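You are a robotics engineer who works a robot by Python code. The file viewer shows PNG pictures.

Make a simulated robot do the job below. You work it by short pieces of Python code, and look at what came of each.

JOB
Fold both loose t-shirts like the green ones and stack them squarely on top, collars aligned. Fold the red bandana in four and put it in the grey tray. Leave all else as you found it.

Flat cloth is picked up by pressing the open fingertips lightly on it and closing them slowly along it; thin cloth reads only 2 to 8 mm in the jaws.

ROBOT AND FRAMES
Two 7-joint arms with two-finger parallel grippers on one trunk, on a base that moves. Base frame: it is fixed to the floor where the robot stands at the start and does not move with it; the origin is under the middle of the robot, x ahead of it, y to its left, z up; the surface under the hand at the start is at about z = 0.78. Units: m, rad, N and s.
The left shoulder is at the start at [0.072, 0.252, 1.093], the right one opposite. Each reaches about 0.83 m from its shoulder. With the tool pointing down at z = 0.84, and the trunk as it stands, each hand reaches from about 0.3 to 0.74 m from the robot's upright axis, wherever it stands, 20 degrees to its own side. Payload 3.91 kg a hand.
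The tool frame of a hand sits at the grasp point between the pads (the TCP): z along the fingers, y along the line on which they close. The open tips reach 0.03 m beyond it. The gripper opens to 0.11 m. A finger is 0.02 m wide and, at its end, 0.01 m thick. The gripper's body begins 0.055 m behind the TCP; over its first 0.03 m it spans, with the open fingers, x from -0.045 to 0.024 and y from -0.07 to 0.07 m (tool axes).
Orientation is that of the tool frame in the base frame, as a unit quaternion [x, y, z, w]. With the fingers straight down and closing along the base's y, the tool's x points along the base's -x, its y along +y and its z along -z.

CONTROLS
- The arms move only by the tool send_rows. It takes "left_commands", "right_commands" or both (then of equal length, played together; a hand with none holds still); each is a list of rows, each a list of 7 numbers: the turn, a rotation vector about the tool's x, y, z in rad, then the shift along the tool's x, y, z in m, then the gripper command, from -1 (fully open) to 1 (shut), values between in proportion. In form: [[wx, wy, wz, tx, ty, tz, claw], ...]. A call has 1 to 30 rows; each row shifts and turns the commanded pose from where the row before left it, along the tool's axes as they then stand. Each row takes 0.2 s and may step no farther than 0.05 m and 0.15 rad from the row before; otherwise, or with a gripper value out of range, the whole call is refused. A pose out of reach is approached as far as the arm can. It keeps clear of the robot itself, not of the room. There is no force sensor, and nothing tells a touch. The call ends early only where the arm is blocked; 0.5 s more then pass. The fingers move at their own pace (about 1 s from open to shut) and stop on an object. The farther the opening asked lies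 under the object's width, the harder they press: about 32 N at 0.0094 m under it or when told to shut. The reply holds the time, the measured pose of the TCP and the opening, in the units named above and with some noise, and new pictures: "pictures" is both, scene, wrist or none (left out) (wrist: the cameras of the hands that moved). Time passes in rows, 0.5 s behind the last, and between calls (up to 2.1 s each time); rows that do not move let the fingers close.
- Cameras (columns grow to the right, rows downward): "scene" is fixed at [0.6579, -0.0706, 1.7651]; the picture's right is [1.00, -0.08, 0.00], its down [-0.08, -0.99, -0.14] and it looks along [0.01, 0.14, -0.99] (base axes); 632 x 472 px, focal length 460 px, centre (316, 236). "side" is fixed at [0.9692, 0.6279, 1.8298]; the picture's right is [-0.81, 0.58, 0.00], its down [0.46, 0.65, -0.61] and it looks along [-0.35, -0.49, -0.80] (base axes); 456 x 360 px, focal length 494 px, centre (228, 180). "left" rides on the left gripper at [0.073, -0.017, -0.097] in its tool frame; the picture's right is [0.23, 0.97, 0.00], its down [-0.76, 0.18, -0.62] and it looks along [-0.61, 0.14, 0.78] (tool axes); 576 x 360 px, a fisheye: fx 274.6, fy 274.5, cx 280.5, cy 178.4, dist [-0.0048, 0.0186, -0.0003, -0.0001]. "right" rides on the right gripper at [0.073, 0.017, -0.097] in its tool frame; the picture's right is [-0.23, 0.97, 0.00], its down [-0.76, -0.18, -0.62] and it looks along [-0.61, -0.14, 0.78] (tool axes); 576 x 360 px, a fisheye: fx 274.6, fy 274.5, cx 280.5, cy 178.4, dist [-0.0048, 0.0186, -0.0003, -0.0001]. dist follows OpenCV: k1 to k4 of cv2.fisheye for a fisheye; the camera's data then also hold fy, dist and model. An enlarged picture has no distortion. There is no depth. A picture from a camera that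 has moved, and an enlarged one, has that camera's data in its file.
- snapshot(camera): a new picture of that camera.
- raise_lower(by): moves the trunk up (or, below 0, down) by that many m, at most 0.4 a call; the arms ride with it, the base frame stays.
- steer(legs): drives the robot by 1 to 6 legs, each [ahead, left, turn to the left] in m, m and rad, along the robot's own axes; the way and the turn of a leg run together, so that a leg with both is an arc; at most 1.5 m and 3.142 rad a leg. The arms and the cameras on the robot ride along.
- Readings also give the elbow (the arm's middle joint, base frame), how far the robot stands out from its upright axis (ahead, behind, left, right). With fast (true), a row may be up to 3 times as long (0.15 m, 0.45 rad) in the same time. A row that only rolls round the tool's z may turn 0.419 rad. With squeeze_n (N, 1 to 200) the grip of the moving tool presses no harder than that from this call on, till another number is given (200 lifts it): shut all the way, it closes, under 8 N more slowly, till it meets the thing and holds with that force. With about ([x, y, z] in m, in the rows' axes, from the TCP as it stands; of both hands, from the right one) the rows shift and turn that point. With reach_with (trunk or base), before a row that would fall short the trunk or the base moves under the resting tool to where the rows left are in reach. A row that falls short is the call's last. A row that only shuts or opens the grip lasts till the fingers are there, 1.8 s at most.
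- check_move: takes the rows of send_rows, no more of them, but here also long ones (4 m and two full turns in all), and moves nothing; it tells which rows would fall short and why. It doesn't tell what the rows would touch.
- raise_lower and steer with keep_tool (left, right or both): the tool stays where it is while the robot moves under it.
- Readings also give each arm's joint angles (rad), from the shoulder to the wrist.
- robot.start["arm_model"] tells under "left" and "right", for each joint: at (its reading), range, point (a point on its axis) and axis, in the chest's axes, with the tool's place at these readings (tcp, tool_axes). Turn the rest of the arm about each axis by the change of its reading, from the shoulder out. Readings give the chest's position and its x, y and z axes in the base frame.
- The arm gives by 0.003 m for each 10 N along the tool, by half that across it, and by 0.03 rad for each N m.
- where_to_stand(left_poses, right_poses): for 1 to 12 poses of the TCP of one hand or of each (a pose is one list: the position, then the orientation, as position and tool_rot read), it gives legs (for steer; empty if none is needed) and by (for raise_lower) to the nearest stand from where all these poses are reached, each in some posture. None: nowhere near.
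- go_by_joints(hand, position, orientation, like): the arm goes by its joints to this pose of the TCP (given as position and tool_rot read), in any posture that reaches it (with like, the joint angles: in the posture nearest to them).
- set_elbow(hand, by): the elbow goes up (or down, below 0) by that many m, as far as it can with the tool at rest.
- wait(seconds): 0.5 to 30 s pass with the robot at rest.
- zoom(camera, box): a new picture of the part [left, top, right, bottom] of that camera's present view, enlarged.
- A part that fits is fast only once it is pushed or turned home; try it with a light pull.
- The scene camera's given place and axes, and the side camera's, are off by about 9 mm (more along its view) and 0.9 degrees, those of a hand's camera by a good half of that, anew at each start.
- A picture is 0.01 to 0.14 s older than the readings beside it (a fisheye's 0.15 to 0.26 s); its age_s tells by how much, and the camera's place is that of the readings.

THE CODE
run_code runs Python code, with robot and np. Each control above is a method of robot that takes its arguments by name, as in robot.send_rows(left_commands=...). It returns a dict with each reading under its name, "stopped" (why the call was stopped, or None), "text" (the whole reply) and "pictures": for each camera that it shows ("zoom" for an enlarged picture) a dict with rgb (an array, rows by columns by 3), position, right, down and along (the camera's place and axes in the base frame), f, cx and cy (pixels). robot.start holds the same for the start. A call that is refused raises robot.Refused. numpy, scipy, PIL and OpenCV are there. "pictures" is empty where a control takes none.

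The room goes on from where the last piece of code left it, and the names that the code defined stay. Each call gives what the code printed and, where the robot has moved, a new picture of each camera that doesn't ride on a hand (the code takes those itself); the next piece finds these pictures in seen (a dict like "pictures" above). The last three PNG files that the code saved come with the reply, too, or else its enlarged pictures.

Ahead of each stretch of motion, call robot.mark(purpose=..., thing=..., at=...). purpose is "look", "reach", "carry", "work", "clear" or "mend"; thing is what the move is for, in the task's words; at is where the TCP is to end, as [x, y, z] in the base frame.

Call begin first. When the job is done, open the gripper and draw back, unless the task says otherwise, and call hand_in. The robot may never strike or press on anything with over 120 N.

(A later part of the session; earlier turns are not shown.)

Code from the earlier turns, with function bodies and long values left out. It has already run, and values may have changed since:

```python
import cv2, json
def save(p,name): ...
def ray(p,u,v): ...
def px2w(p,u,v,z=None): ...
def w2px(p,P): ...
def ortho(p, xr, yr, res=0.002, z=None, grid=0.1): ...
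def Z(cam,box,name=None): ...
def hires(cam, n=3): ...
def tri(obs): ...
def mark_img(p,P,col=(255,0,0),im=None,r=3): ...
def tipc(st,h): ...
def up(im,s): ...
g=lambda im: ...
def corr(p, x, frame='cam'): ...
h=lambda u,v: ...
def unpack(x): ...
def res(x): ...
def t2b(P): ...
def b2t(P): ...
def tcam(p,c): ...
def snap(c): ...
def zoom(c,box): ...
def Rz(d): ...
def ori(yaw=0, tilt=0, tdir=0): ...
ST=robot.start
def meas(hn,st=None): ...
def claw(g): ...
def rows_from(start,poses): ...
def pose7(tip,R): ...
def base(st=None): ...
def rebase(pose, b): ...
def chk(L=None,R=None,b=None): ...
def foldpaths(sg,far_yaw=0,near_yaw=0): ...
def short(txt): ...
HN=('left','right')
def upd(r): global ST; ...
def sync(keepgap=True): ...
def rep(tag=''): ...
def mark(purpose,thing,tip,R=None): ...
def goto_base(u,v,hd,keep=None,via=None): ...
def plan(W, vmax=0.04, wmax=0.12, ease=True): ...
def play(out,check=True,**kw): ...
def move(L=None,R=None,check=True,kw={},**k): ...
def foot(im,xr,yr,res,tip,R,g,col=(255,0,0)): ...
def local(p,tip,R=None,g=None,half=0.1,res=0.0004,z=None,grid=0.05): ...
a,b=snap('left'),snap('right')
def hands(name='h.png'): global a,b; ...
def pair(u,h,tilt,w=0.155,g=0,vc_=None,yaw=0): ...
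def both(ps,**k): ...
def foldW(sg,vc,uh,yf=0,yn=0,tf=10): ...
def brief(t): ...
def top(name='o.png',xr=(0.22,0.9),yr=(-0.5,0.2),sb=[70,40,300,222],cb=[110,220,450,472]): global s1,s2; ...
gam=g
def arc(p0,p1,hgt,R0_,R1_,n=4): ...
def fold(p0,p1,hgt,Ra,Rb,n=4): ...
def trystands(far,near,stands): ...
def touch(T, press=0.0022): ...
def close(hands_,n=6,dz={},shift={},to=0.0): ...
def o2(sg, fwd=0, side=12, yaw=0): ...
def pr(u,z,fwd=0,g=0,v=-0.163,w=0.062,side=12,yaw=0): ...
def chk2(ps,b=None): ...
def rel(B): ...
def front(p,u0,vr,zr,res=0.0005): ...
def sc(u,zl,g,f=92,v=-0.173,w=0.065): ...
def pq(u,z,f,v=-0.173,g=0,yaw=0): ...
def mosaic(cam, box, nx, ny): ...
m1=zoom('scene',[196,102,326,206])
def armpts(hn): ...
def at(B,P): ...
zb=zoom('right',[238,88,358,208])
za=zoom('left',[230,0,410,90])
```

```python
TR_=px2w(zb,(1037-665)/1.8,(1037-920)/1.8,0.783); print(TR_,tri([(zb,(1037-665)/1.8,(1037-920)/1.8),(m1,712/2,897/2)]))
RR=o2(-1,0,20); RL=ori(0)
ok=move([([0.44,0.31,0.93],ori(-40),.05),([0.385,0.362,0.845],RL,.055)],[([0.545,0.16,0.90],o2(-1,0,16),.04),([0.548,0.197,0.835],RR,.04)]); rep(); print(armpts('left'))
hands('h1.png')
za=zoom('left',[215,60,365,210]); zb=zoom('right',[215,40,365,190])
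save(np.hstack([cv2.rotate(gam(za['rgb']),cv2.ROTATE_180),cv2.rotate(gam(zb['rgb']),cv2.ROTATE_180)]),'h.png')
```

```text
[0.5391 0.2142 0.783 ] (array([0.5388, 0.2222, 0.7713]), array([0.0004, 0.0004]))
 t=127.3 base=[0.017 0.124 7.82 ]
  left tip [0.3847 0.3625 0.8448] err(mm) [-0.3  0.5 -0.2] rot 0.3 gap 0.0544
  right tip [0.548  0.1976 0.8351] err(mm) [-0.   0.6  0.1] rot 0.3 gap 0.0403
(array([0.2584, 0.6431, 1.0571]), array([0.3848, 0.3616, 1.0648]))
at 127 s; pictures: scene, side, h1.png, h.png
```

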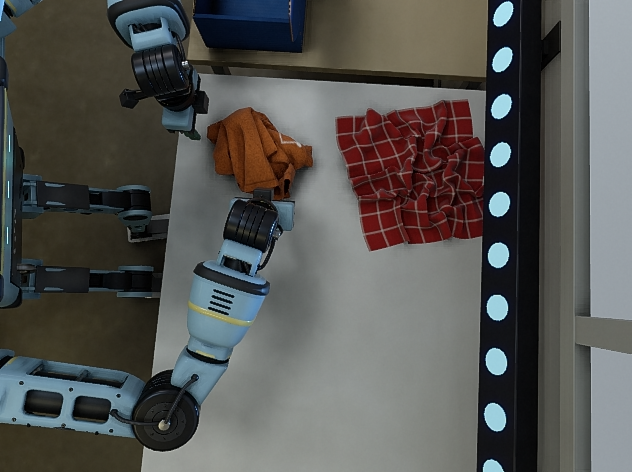

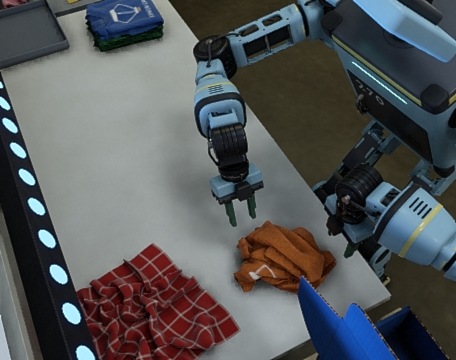

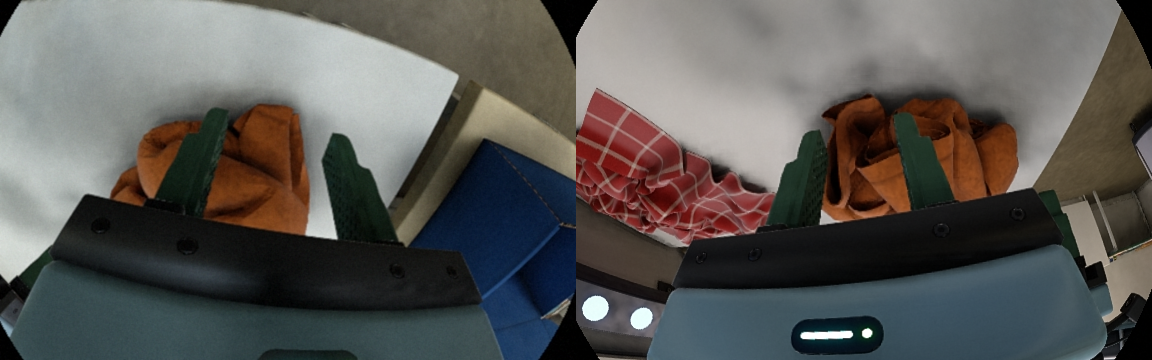

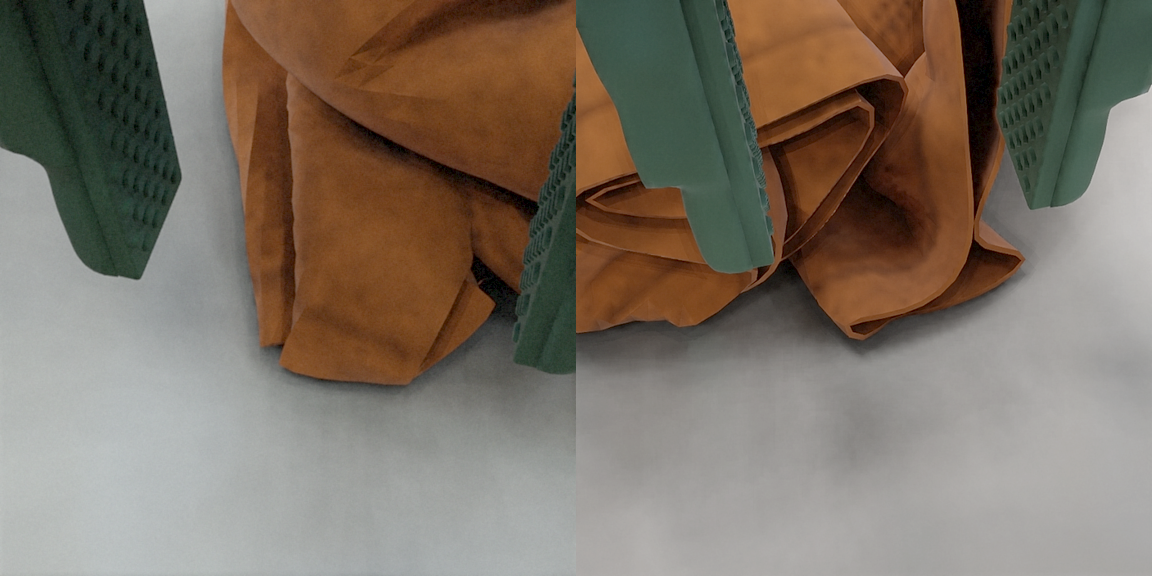

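```python
PL=np.array([0.402,0.366,0.785]); PR=np.array([0.549,0.220,0.78])
zb2=zoom('right',[215,40,365,190]); 
save(np.hstack([gam(local(za,PL,ori(0),.04,half=.05,res=.0002,z=0.79,grid=.02)),gam(local(zb2,PR,ori(90),.028,half=.05,res=.0002,z=0.783,grid=.02))]),'h.png')
save(gam(local(m1,PR,ori(90),.028,half=.05,res=.0002,z=0.79,grid=.02)),'o.png')
for uv,uv2 in[((752,288),(660,848)),((785,256),(690,812)),((685,325),(575,838)),((1024,258),(900,860)),((858,338),(712,897))]:
    print(tri([(zb2,576-(uv[0]-576),576-uv[1]),(m1,uv2[0]/2,uv2[1]/2)]))
```

```text
(array([0.5238, 0.2307, 0.7856]), array([0.0031, 0.0031]))
(array([0.5308, 0.2403, 0.7838]), array([0.0021, 0.0021]))
(array([0.5049, 0.2332, 0.7771]), array([0.0003, 0.0003]))
(array([0.5832, 0.2337, 0.7743]), array([0.0003, 0.0003]))
(array([0.54  , 0.2213, 0.7748]), array([0.0012, 0.0012]))
at 127 s; pictures: h.png, o.png
```

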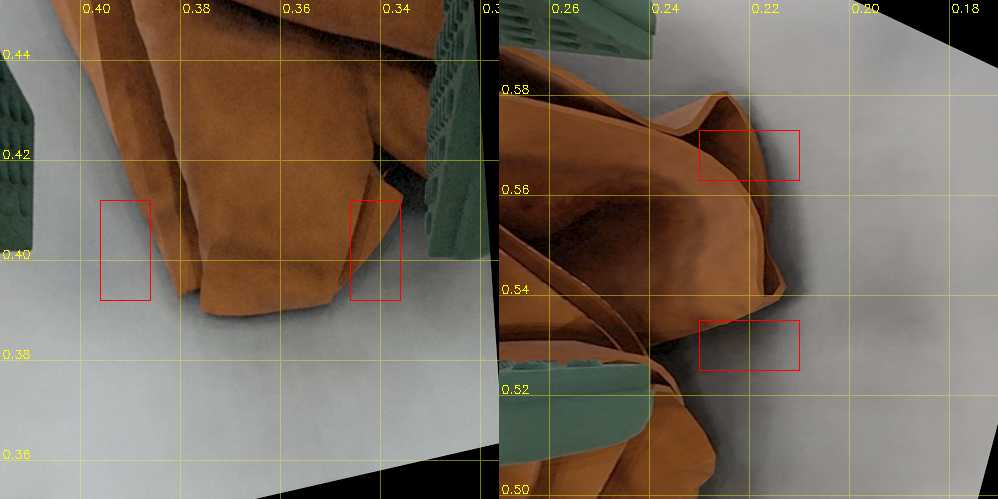

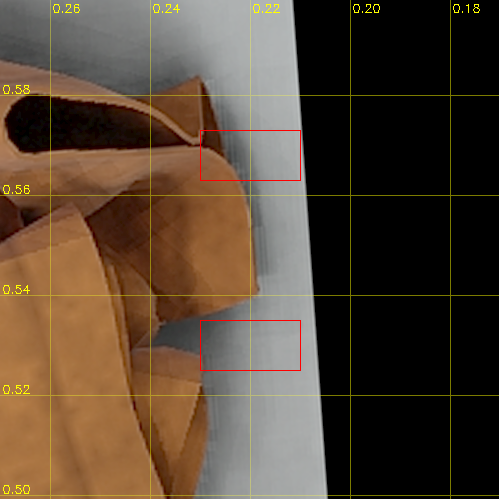

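```python
RR=o2(-1,0,5); PR=np.array([0.550,0.2245,0.7768]); PL=np.array([0.403,0.365,0.781])
move([(PL+[-.004,0,.035],RL,.044)],[(PR+[0,-.006,.03],RR,.028)],vmax=0.02,ease=False)
dz=touch({'left':(PL,RL,.044),'right':(PR,RR,.028)})
close(HN,dz=dz); rep(); hands('h1.png')
za=zoom('left',[215,50,365,200]); zb=zoom('right',[205,50,355,200])
save(np.hstack([cv2.rotate(gam(za['rgb']),cv2.ROTATE_180),cv2.rotate(gam(zb['rgb']),cv2.ROTATE_180)]),'h.png')
```

```text
touch z {'left': np.float64(0.7835), 'right': np.float64(0.7789)} {'left': np.float64(0.002500060012842753), 'right': np.float64(0.002112523692755608)}
 t=133.2 base=[0.017 0.124 7.82 ]
  left tip [0.403  0.3648 0.7832] err(mm) [ 0.  -0.2  2.3] rot 0.3 gap 0.0047
  right tip [0.5507 0.2254 0.779 ] err(mm) [0.7 0.9 2.7] rot 0.3 gap 0.0037
at 133 s; pictures: scene, side, h1.png, h.png
```

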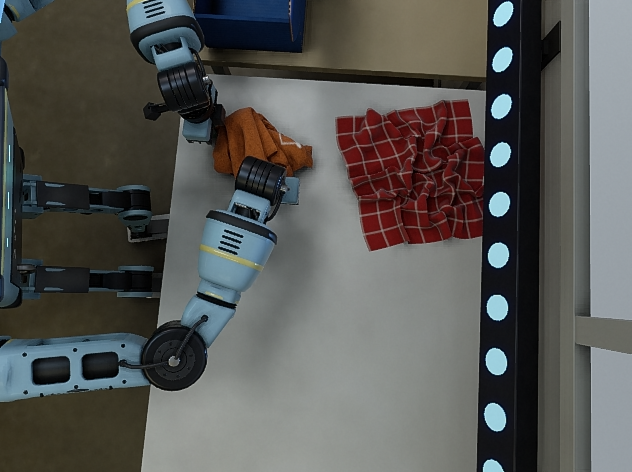

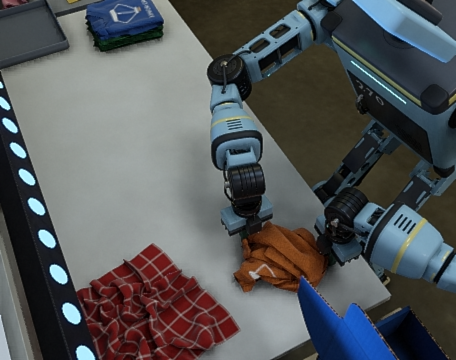

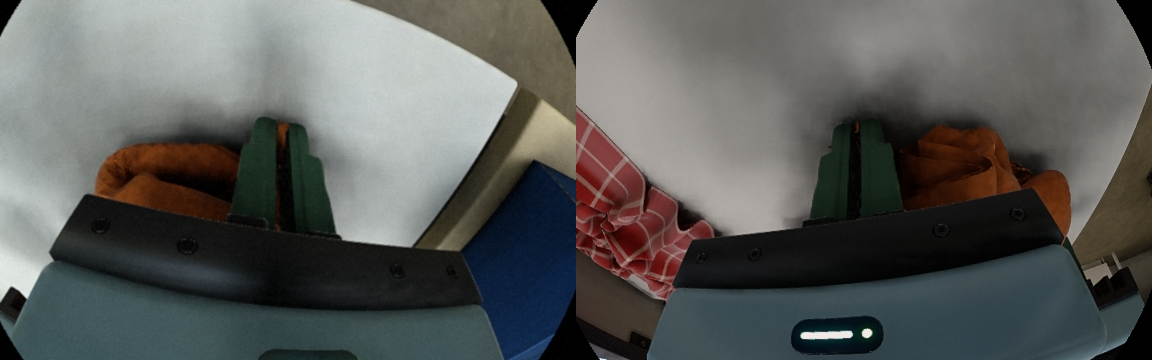

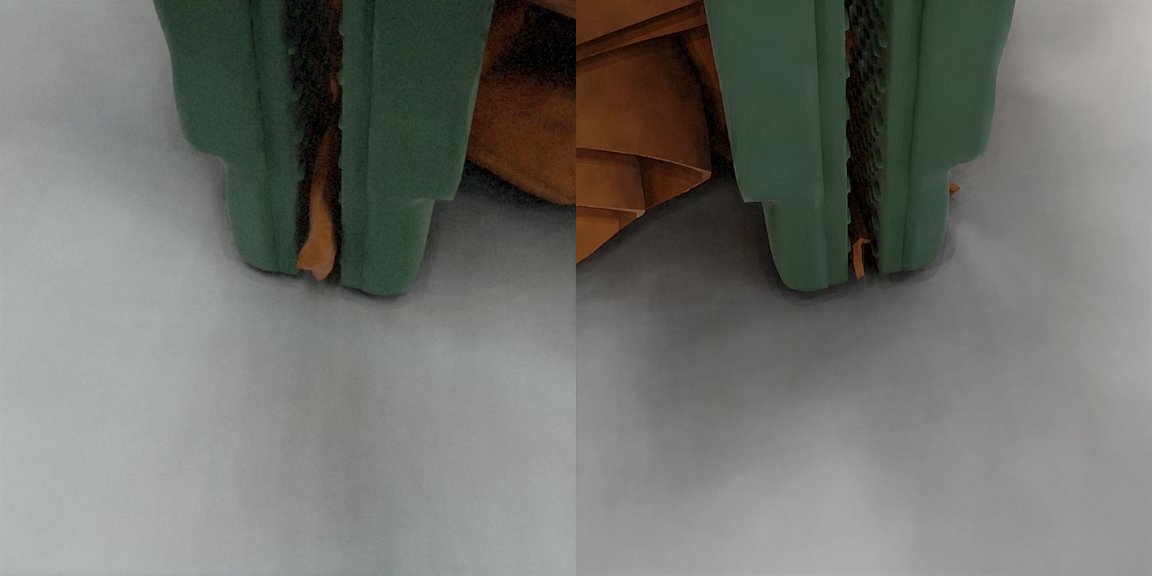

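```python
mark('work','orange t-shirt',[0.50,0.27,1.15],o2(1,25,25))
Lp=[([0.42,0.345,0.87],ori(-25),0),([0.46,0.30,1.0],o2(1,10,15,25),0),([0.49,0.27,1.15],o2(1,25,25),0)]
Rp=[([0.55,0.13,0.86],o2(-1,0,15),0),([0.53,-0.02,1.0],o2(-1,10,22),0),([0.52,-0.15,1.145],o2(-1,25,25),0)]
move(Lp,Rp,vmax=0.035); rep(); print(armpts('left'))
hands('h1.png'); save(up(zoom('side',[120,40,400,320])['rgb'],2),'s.png')
```

```text
t=137.2 base=[0.017 0.124 7.82 ]
  left tip [0.4903 0.2702 1.15  ] err(mm) [ 0.3  0.2 -0. ] rot 0.2 gap 0.0045
  right tip [ 0.5195 -0.1503  1.1447] err(mm) [-0.5 -0.3 -0.3] rot 0.3 gap 0.0036
(array([0.2964, 0.599 , 1.164 ]), array([0.4058, 0.3635, 1.3304]))
at 137 s; pictures: scene, side, h1.png, s.png
```

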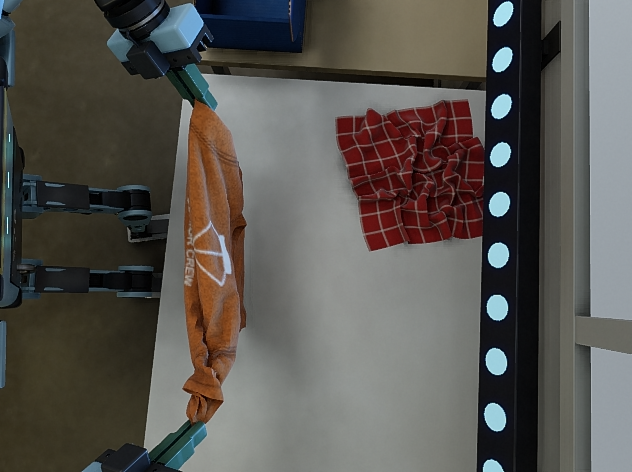

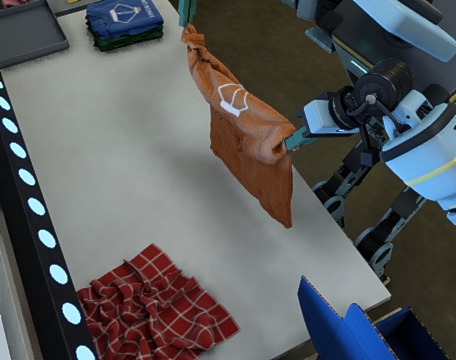

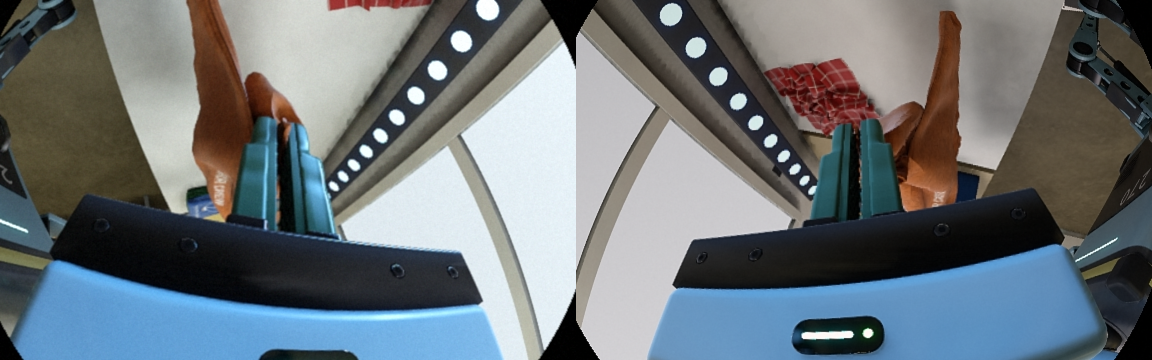

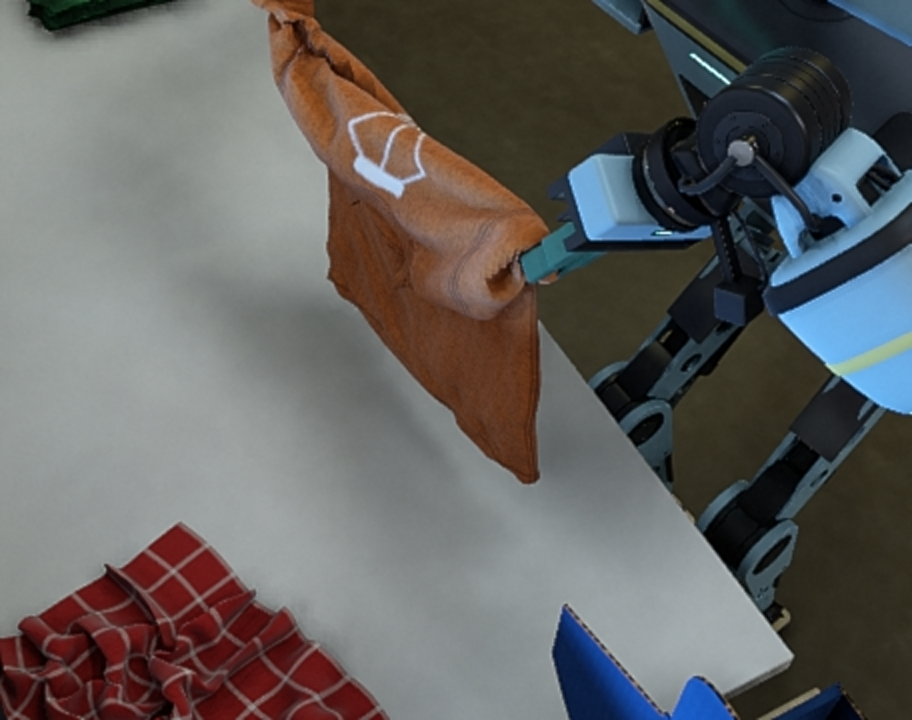

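```python
zs=zoom('scene',[150,330,270,450]); zs2=zoom('scene',[150,80,280,210]); zd=zoom('side',[165,5,265,105]); zd2=zoom('side',[170,60,330,240])
save(np.hstack([gam(zs['rgb']),gam(zs2['rgb'])]),'s1.png'); save(up(np.hstack([gam(zd['rgb']),gam(zd2['rgb'])]),1.5),'s2.png')
za=zoom('left',[160,0,340,220]); zb=zoom('right',[260,0,440,220])
save(np.hstack([gam(za['rgb']),gam(zb['rgb'])]),'h.png')
sd=snap('side'); print(tri([(sd,291,227),(a,200,0)]), tri([(sd,211,148),(b,948-576,12)]))
```

```text
(array([0.4844, 0.2712, 0.9239]), array([0.0374, 0.0374])) (array([ 0.5109, -0.0474,  0.8256]), array([0.0054, 0.0054]))
at 139 s; pictures: s1.png, s2.png, h.png
```

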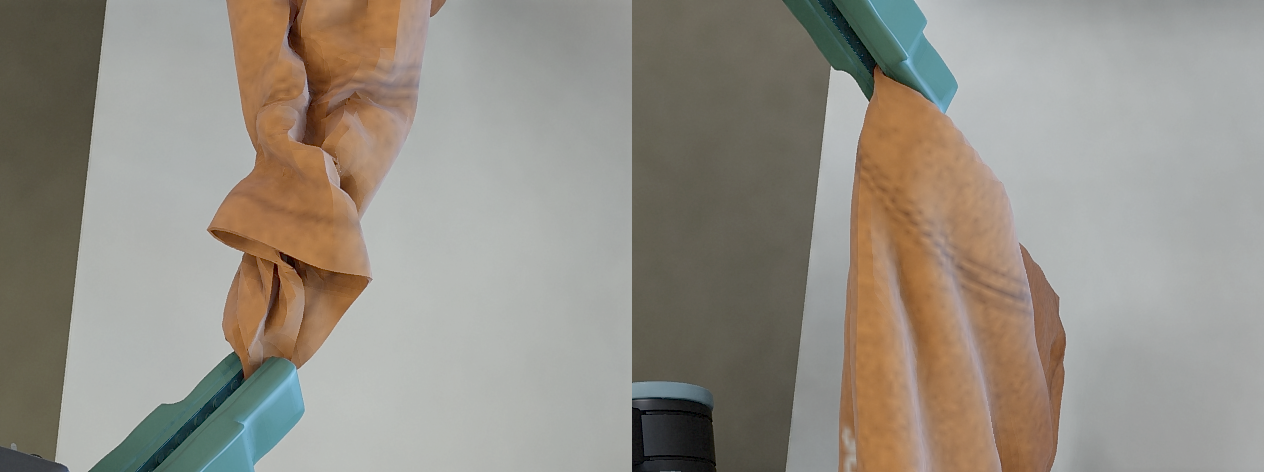

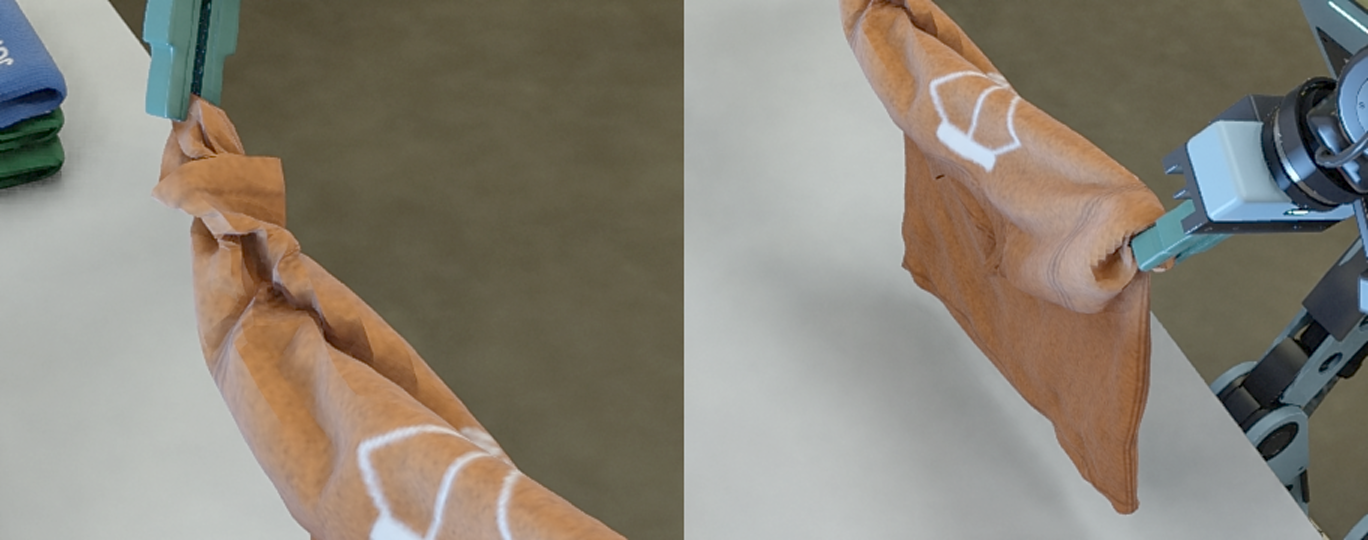

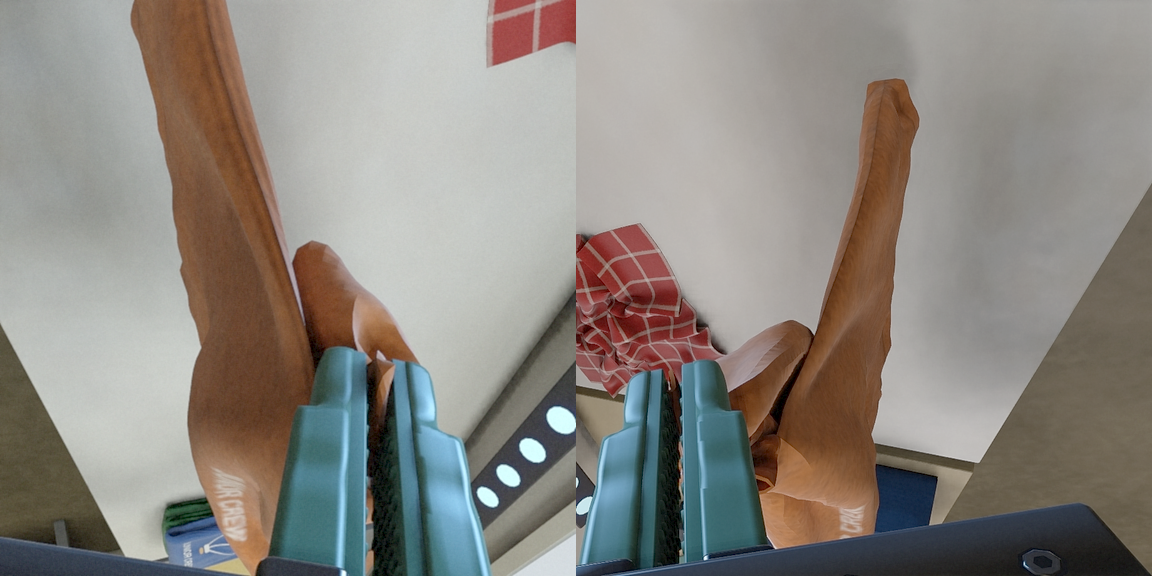

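```python
mark('work','orange t-shirt',[0.45,0.07,0.81],o2(1,10,20))
goto_base(0.065,-0.11,0); rep()
def po(u,z,f,side=25,vl=0.065,vr=-0.35,g=0): return (np.array([u,vl,z+0.004]),o2(1,f,side),g),(np.array([u,vr,z]),o2(-1,f,side),g)
seq=[po(.68,1.14,35,vl=.03,vr=-.385),po(.785,1.12,42),po(.72,1.07,36),po(.61,.975,26),po(.50,.86,14),po(.445,.815,8,20)]
print(chk2(seq))
both(seq,vmax=0.03); rep()
top(); hands('h1.png')
```

```text
t=141.8 base=[ 0.063 -0.11   0.314]
  left tip [ 0.5534 -0.0285  1.1497] err(mm) [0. 0. 0.] rot 0.0 gap 0.0045
  right tip [ 0.5249 -0.449   1.1445] err(mm) [0. 0. 0.] rot 0.0 gap 0.0036
every row is in reach
 t=147.2 base=[ 0.063 -0.11   0.314]
  left tip [0.4443 0.0647 0.8196] err(mm) [-0.7 -0.3  0.6] rot 0.2 gap 0.0045
  right tip [ 0.4447 -0.3504  0.8149] err(mm) [-0.3 -0.4 -0.1] rot 0.1 gap 0.0035
at 147 s; pictures: scene, side, o.png, h1.png
```

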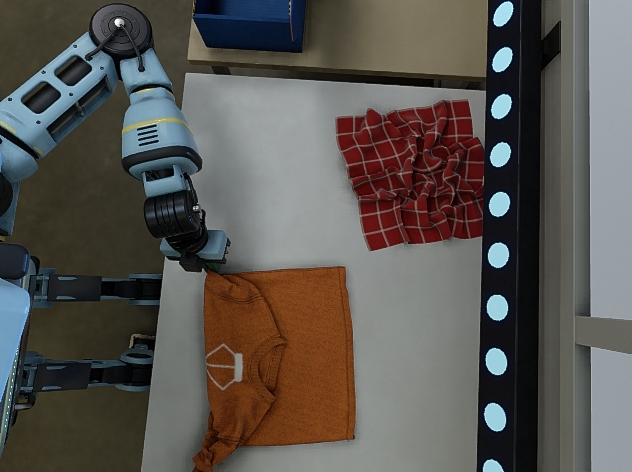

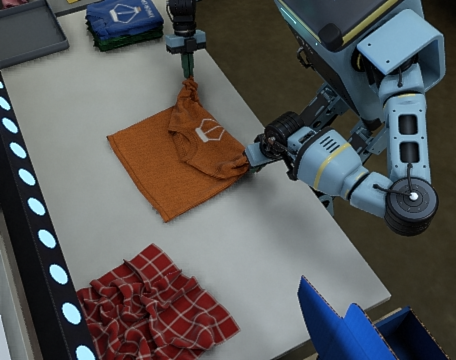

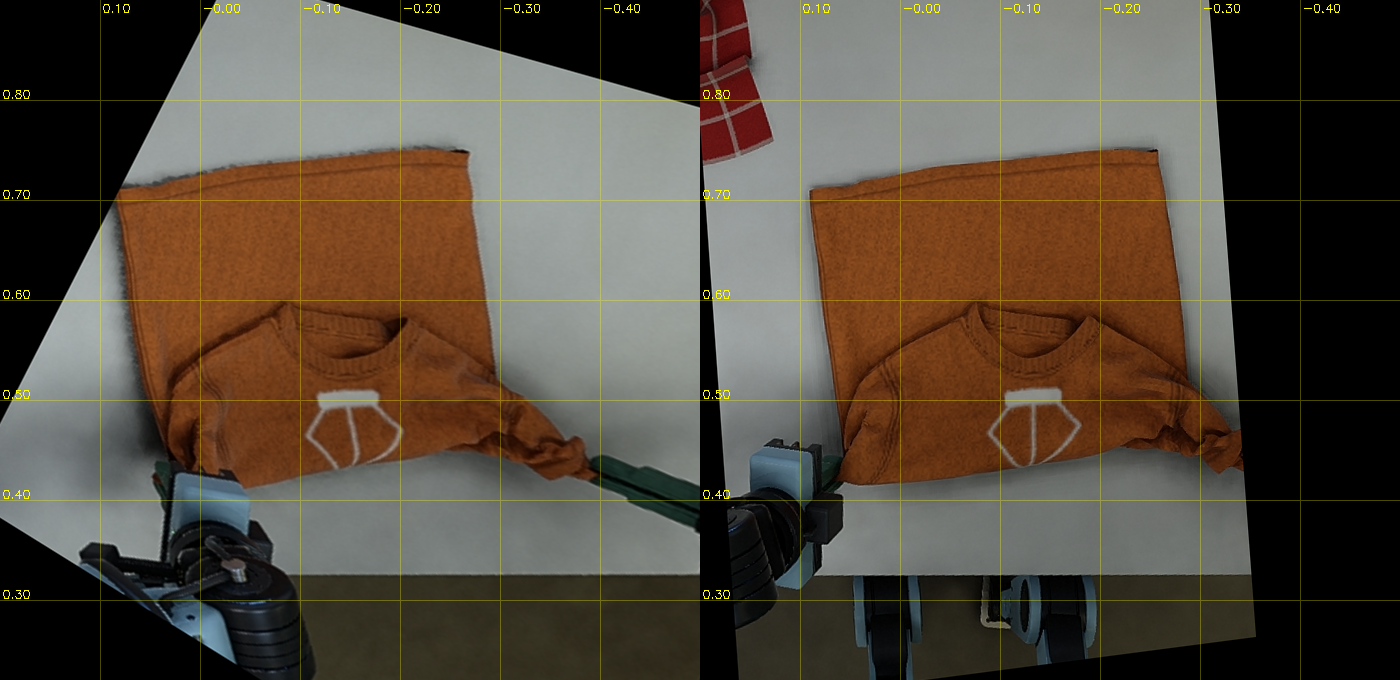

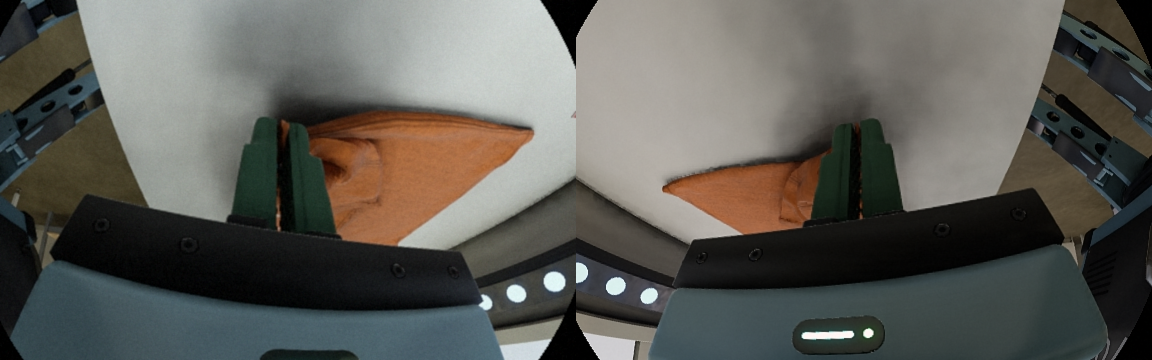

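```python
HL=np.array([0.686,0.068,0.781]); HR=np.array([0.724,-0.241,0.777])
RLh=o2(1,0,6,7); RRh=o2(-1,0,6,7)
mark('reach','orange t-shirt hem corners',HL,RLh)
Lp=[([0.445,0.07,0.82],o2(1,8,20),.03),([0.46,0.09,0.86],o2(1,6,18),.04),([0.60,0.08,0.87],o2(1,2,10,5),.04),(HL+[0,0,.035],RLh,.04)]
Rp=[([0.445,-0.355,0.816],o2(-1,8,20),.03),([0.46,-0.37,0.86],o2(-1,6,18),.04),([0.62,-0.29,0.87],o2(-1,2,10,5),.04),(HR+[0,0,.035],RRh,.04)]
move(Lp,Rp,vmax=0.035); rep()
hands('h1.png'); top()
save(np.hstack([local(a,HL,RLh,.04,z=0.787),local(b,HR,RRh,.04,z=0.782)]),'h.png')
```

```text
t=151.0 base=[ 0.063 -0.11   0.314]
  left tip [0.6859 0.0689 0.8157] err(mm) [-0.1  0.9 -0.3] rot 0.2 gap 0.0405
  right tip [ 0.7239 -0.2418  0.8128] err(mm) [-0.1 -0.8  0.8] rot 0.3 gap 0.0397
at 151 s; pictures: scene, side, h1.png, o.png, h.png
```

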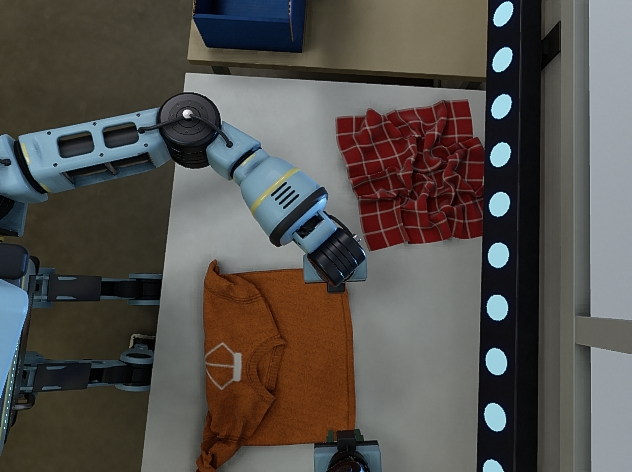

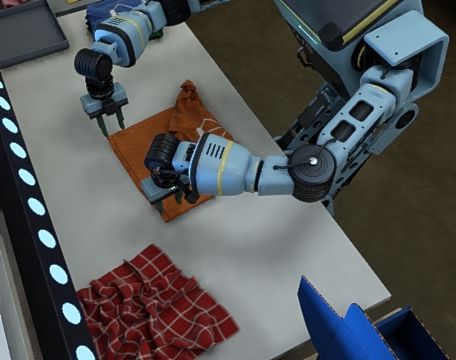

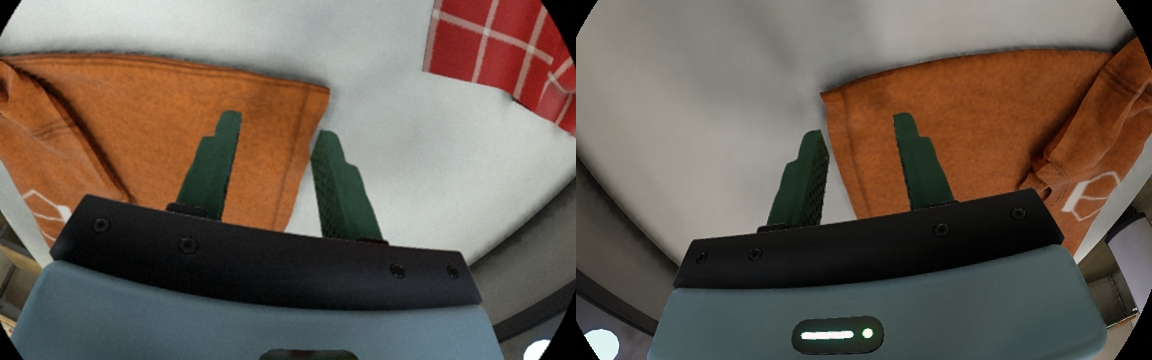

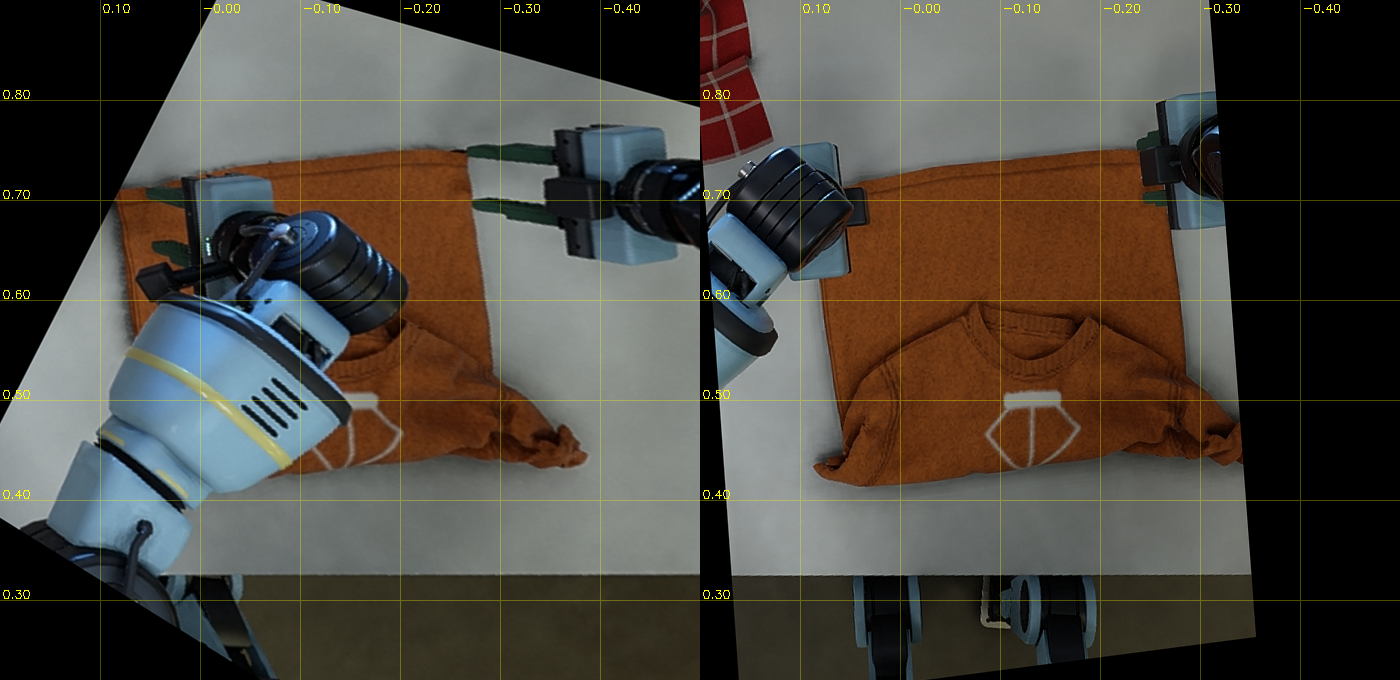

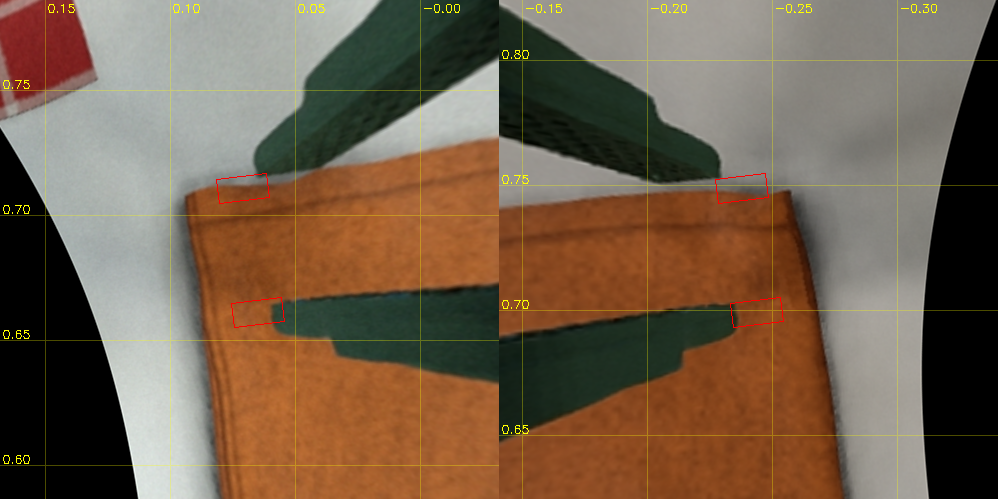

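```python
def ph(u,z,f,side=15,v=-0.11,w=0.157,g=0,yaw=0):
    return pr(u,z,f,g=g,v=v,w=w,side=side,yaw=yaw)
seq=[ph(.65,.85,8,8,v=-.09,yaw=5),ph(.52,1.0,25,15,v=-.10,yaw=2),ph(.45,1.16,42,22),ph(.43,1.29,55,28)]
print(chk2(seq))
HL=np.array([0.684,0.072,0.7815]); HR=np.array([0.722,-0.244,0.777])
dz=touch({'left':(HL,RLh,.04),'right':(HR,RRh,.04)})
close(HN,dz=dz,shift={'left':[-.006,0,0],'right':[-.006,0,0]}); rep()
if min(ST['left_finger_gap'],ST['right_finger_gap'])>0.002:
    mark('work','orange t-shirt',seq[-1][0][0],seq[-1][0][1])
    both(seq,vmax=0.04); rep()
    hands('h1.png'); save(up(zoom('side',[130,0,380,260])['rgb'],2),'s.png')
```

```text
right : row 4 (row 4: the arm would meet the robot's body; short by 0.05 m and 0.105 rad
touch z {'left': np.float64(0.7855), 'right': np.float64(0.78)} {'left': np.float64(0.00395994814439149), 'right': np.float64(0.0029734065894503336)}
 t=153.4 base=[ 0.063 -0.11   0.314]
  left tip [0.6781 0.0725 0.7856] err(mm) [0.1 0.5 2.7] rot 0.2 gap 0.0034
  right tip [ 0.717  -0.2443  0.7802] err(mm) [ 1.  -0.3  2.8] rot 0.4 gap 0.0033
NOT SENT: right hand would fall short: row 16, 17 (row 16: the arm would meet the robot's body; short by 0.033 m and 0.07 rad; the last pose is in reach with the trunk moved by 0.05 m; with reach_with the robot looks for a place from which the rows are in reach)
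 t=153.4 base=[ 0.063 -0.11   0.314]
  left tip [0.6781 0.0725 0.7856] err(mm) [0.1 0.5 2.7] rot 0.2 gap 0.0034
  right tip [ 0.717  -0.2443  0.7802] err(mm) [ 1.  -0.3  2.8] rot 0.4 gap 0.0033
at 154 s; pictures: scene, side, h1.png, s.png
```

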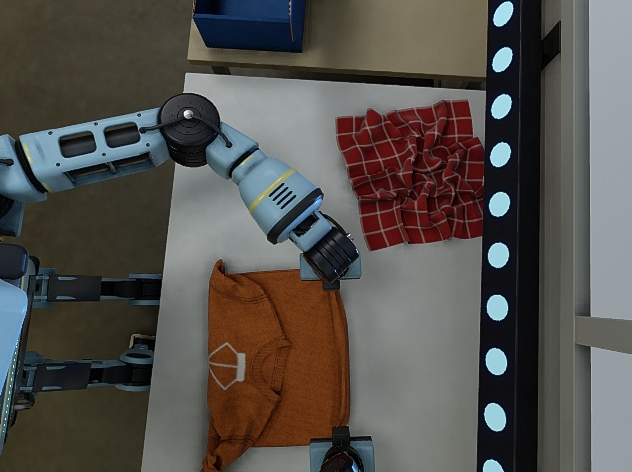

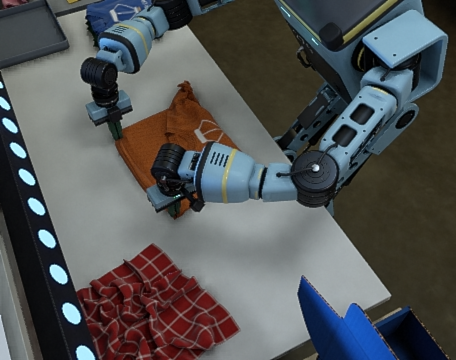

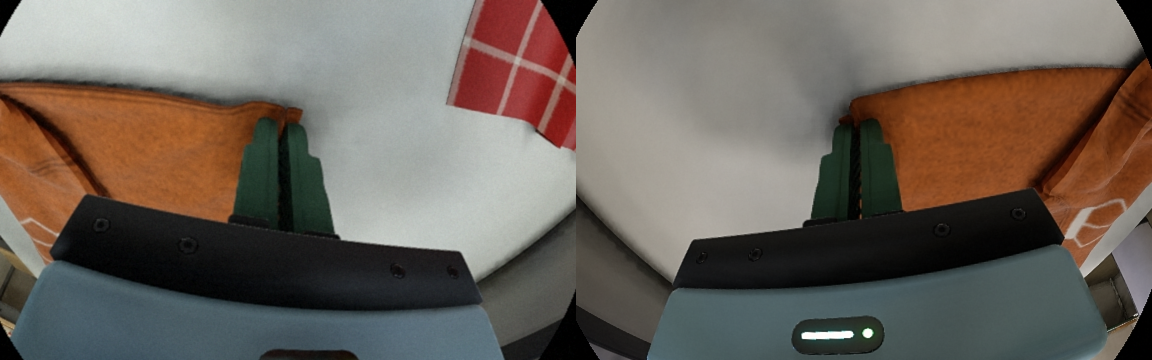

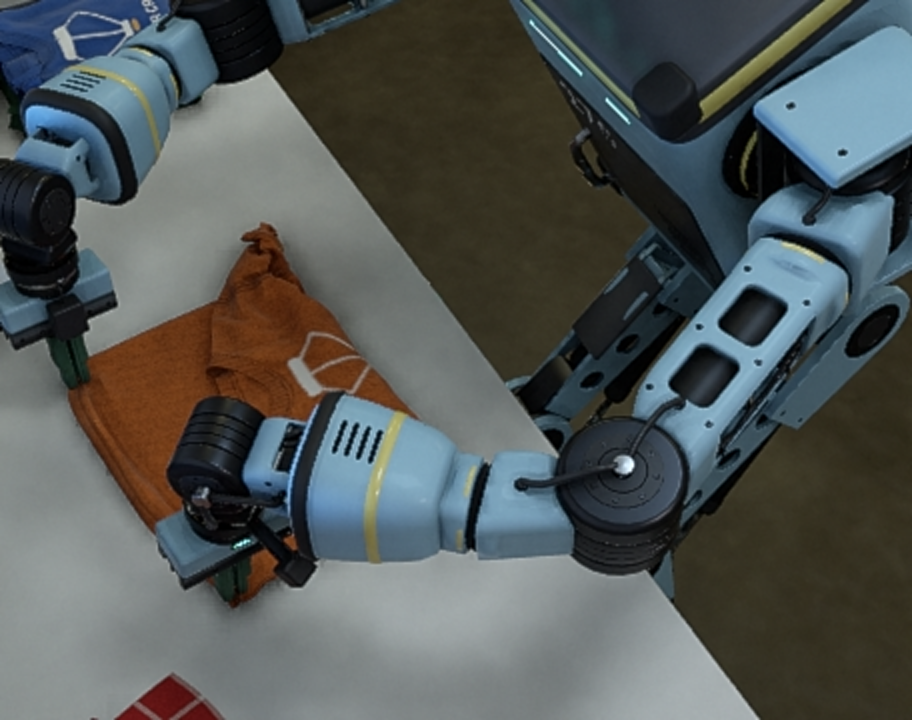

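```python
pre=[ph(.65,.85,8,8,v=-.09,yaw=5),ph(.52,1.0,25,15,v=-.10,yaw=2),ph(.48,1.16,30,28)]
for u,f,s in((.48,50,28),(.43,30,40),(.38,20,45),(.33,10,50),(.28,0,55),(.28,20,55),(.25,0,65)):
    ps=pre+[ph(.47,1.28,35,35),ph(u,1.28,f,s)]
    t=chk([p[0] for p in ps],[p[1] for p in ps]); print(u,f,s,t.replace('with reach_with the robot looks for a place from which the rows are in reach','')[:420])
```

```text
0.48 50 28 right hand would fall short: row 5 (row 5: the arm would meet the robot's body; short by 0.003 m and 0.14 rad; the last pose is in reach with the trunk moved by 0.05 m; )
0.43 30 40 right hand would fall short: row 5 (row 5: the arm would meet the robot's body; short by 0.012 m and 0.035 rad; the last pose is in reach with the trunk moved by -0.05 m; )
0.38 20 45 right hand would fall short: row 5 (row 5: the arm would meet the robot's body; short by 0.059 m and 0.227 rad; another posture of the arm reaches the last pose; )
0.33 10 50 right hand would fall short: row 5 (row 5: the arm would meet the robot's body; short by 0.105 m and 0.419 rad; another posture of the arm reaches the last pose; )
0.28 0 55 left hand would fall short: row 5 (row 5: the arm would meet the robot's body; short by 0.009 m and 0.035 rad; another posture of the arm reaches the last pose; )
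right hand would fall short: row 5 (row 5: the arm would meet the robot's body; short by 0.153 m and 0.611 rad; the last pose is in reach with the trunk moved by 0.05 m; )
0.28 20 55 left hand would fall short: row 5 (row 5: the arm would meet the robot's body; short by 0.009 m and 0.017 rad; another posture of the arm reaches the last pose; )
right hand would fall short: row 5 (row 5: the arm would meet the robot's body; short by 0.159 m and 0.384 rad; the last pose is in reach with the trunk moved by 0.05 m; )
0.25 0 65 left hand would fall short: row 5 (row 5: the arm would meet the robot's body; short by 0.037 m and 0.14 rad; another posture of the arm reaches the last pose; )
right hand would fall short: row 5 (row 5: the arm would meet the robot's body; short by 0.179 m and 0.698 rad; the last pose is in reach with the trunk moved by -0.05 m; )
at 154 s; pictures: scene, side
```

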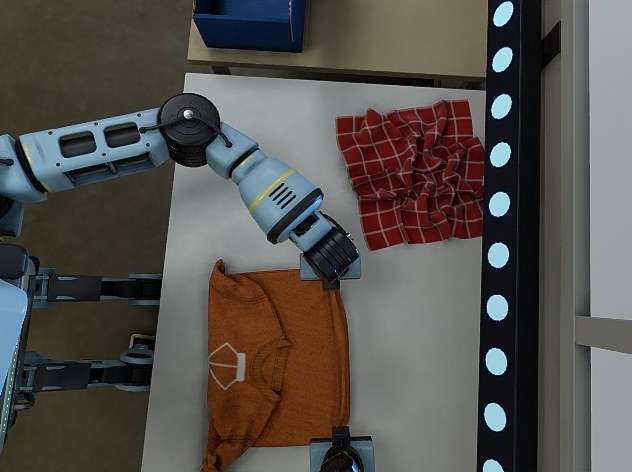

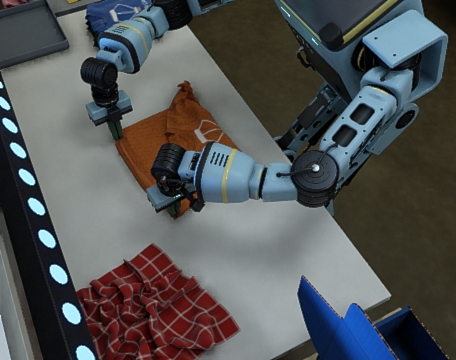

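```python
seq=[ph(.66,.85,8,8,v=-.09,yaw=5),ph(.58,1.0,25,15,v=-.10,yaw=2),ph(.555,1.16,42,22),ph(.55,1.29,52,26)]
mark('work','orange t-shirt',seq[-1][0][0],seq[-1][0][1])
both(seq,vmax=0.04); rep()
hands('h1.png'); save(up(zoom('side',[110,0,360,260])['rgb'],2),'s.png'); print(ST['left_elbow'],ST['right_elbow'])
```

```text
t=157.1 base=[ 0.063 -0.11   0.314]
  left tip [0.5503 0.0467 1.2941] err(mm) [ 0.3 -0.3  0.1] rot 0.2 gap 0.0034
  right tip [ 0.55   -0.2677  1.2904] err(mm) [-0.  -0.7  0.4] rot 0.2 gap 0.0030
[0.4101, 0.307, 1.2039] [0.28, -0.6241, 1.1899]
at 157 s; pictures: scene, side, h1.png, s.png
```

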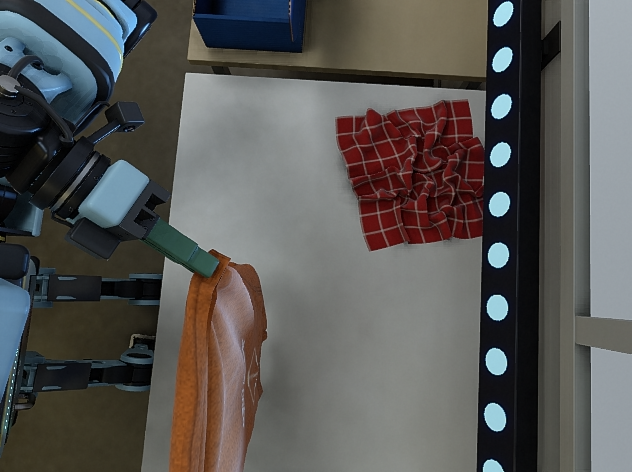

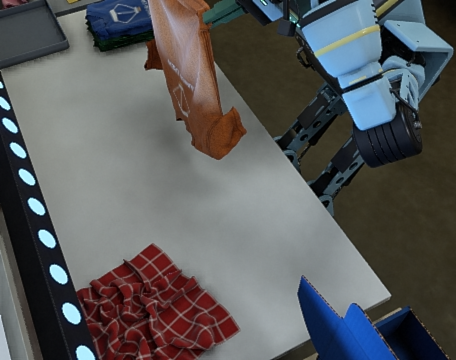

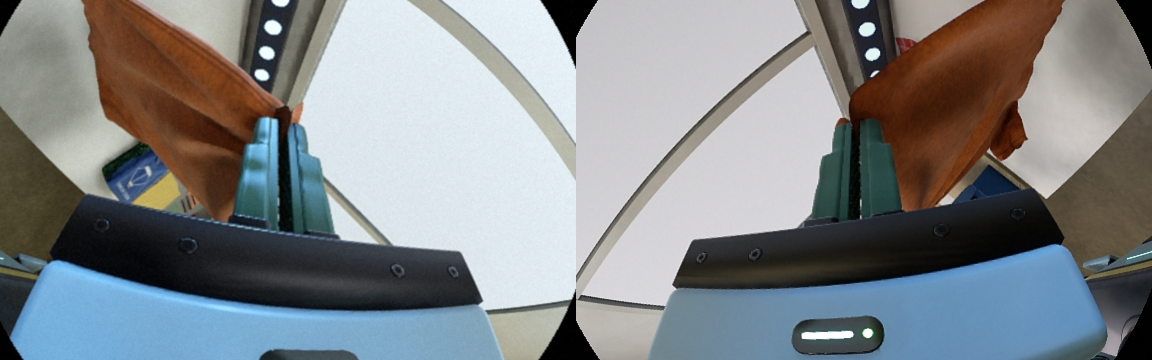

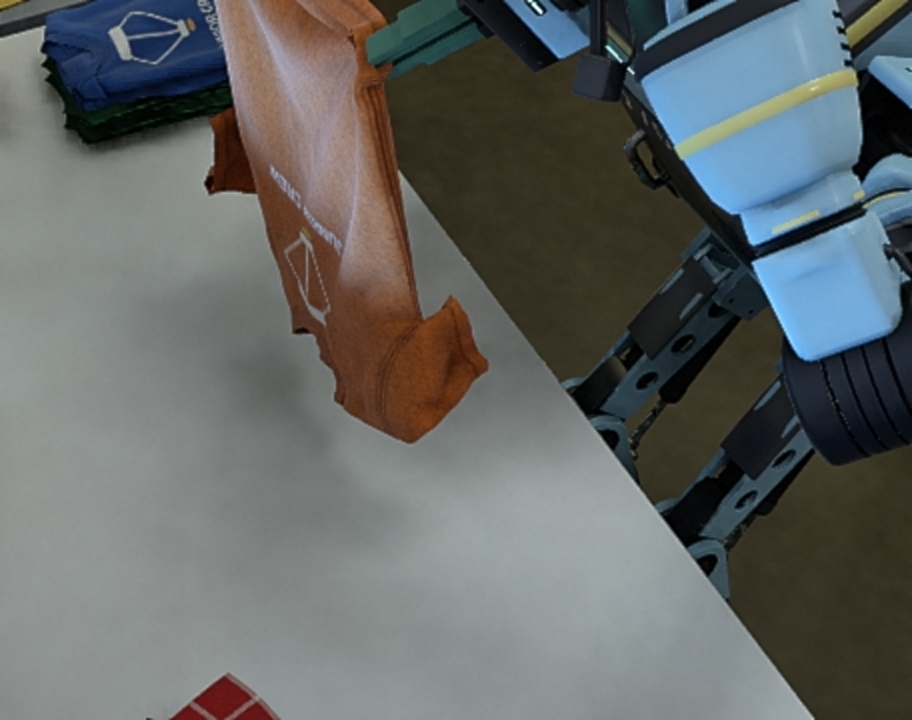

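```python
z1=zoom('side',[130,15,210,95]); z2=zoom('side',[170,90,260,170])
save(up(np.hstack([gam(z1['rgb']),gam(z2['rgb'])]),1.5),'s.png')
zb=zoom('right',[390,70,480,180]); za=zoom('left',[70,0,250,200]); zs=zoom('scene',[170,240,330,472])
save(np.hstack([gam(za['rgb']),gam(zb['rgb'])]),'h.png'); save(gam(zs['rgb']),'s2.png')
sd=snap('side');sc_=snap('scene')
print(tri([(sd,178,120),(sc_,262,391)]),tri([(sd,191,143),(sc_,266,338)]),tri([(sd,146,68),(a,104,112)]),tri([(sd,246,131),(b,1027-576,138)]))
```

```text
(array([ 0.5636, -0.1604,  0.8532]), array([0.001, 0.001])) (array([ 0.5657, -0.062 ,  0.8583]), array([0.0014, 0.0014])) (array([ 0.5412, -0.4379,  0.788 ]), array([0.03, 0.03])) (array([0.4813, 0.0562, 0.97  ]), array([0.0117, 0.0117]))
at 160 s; pictures: s.png, h.png, s2.png
```

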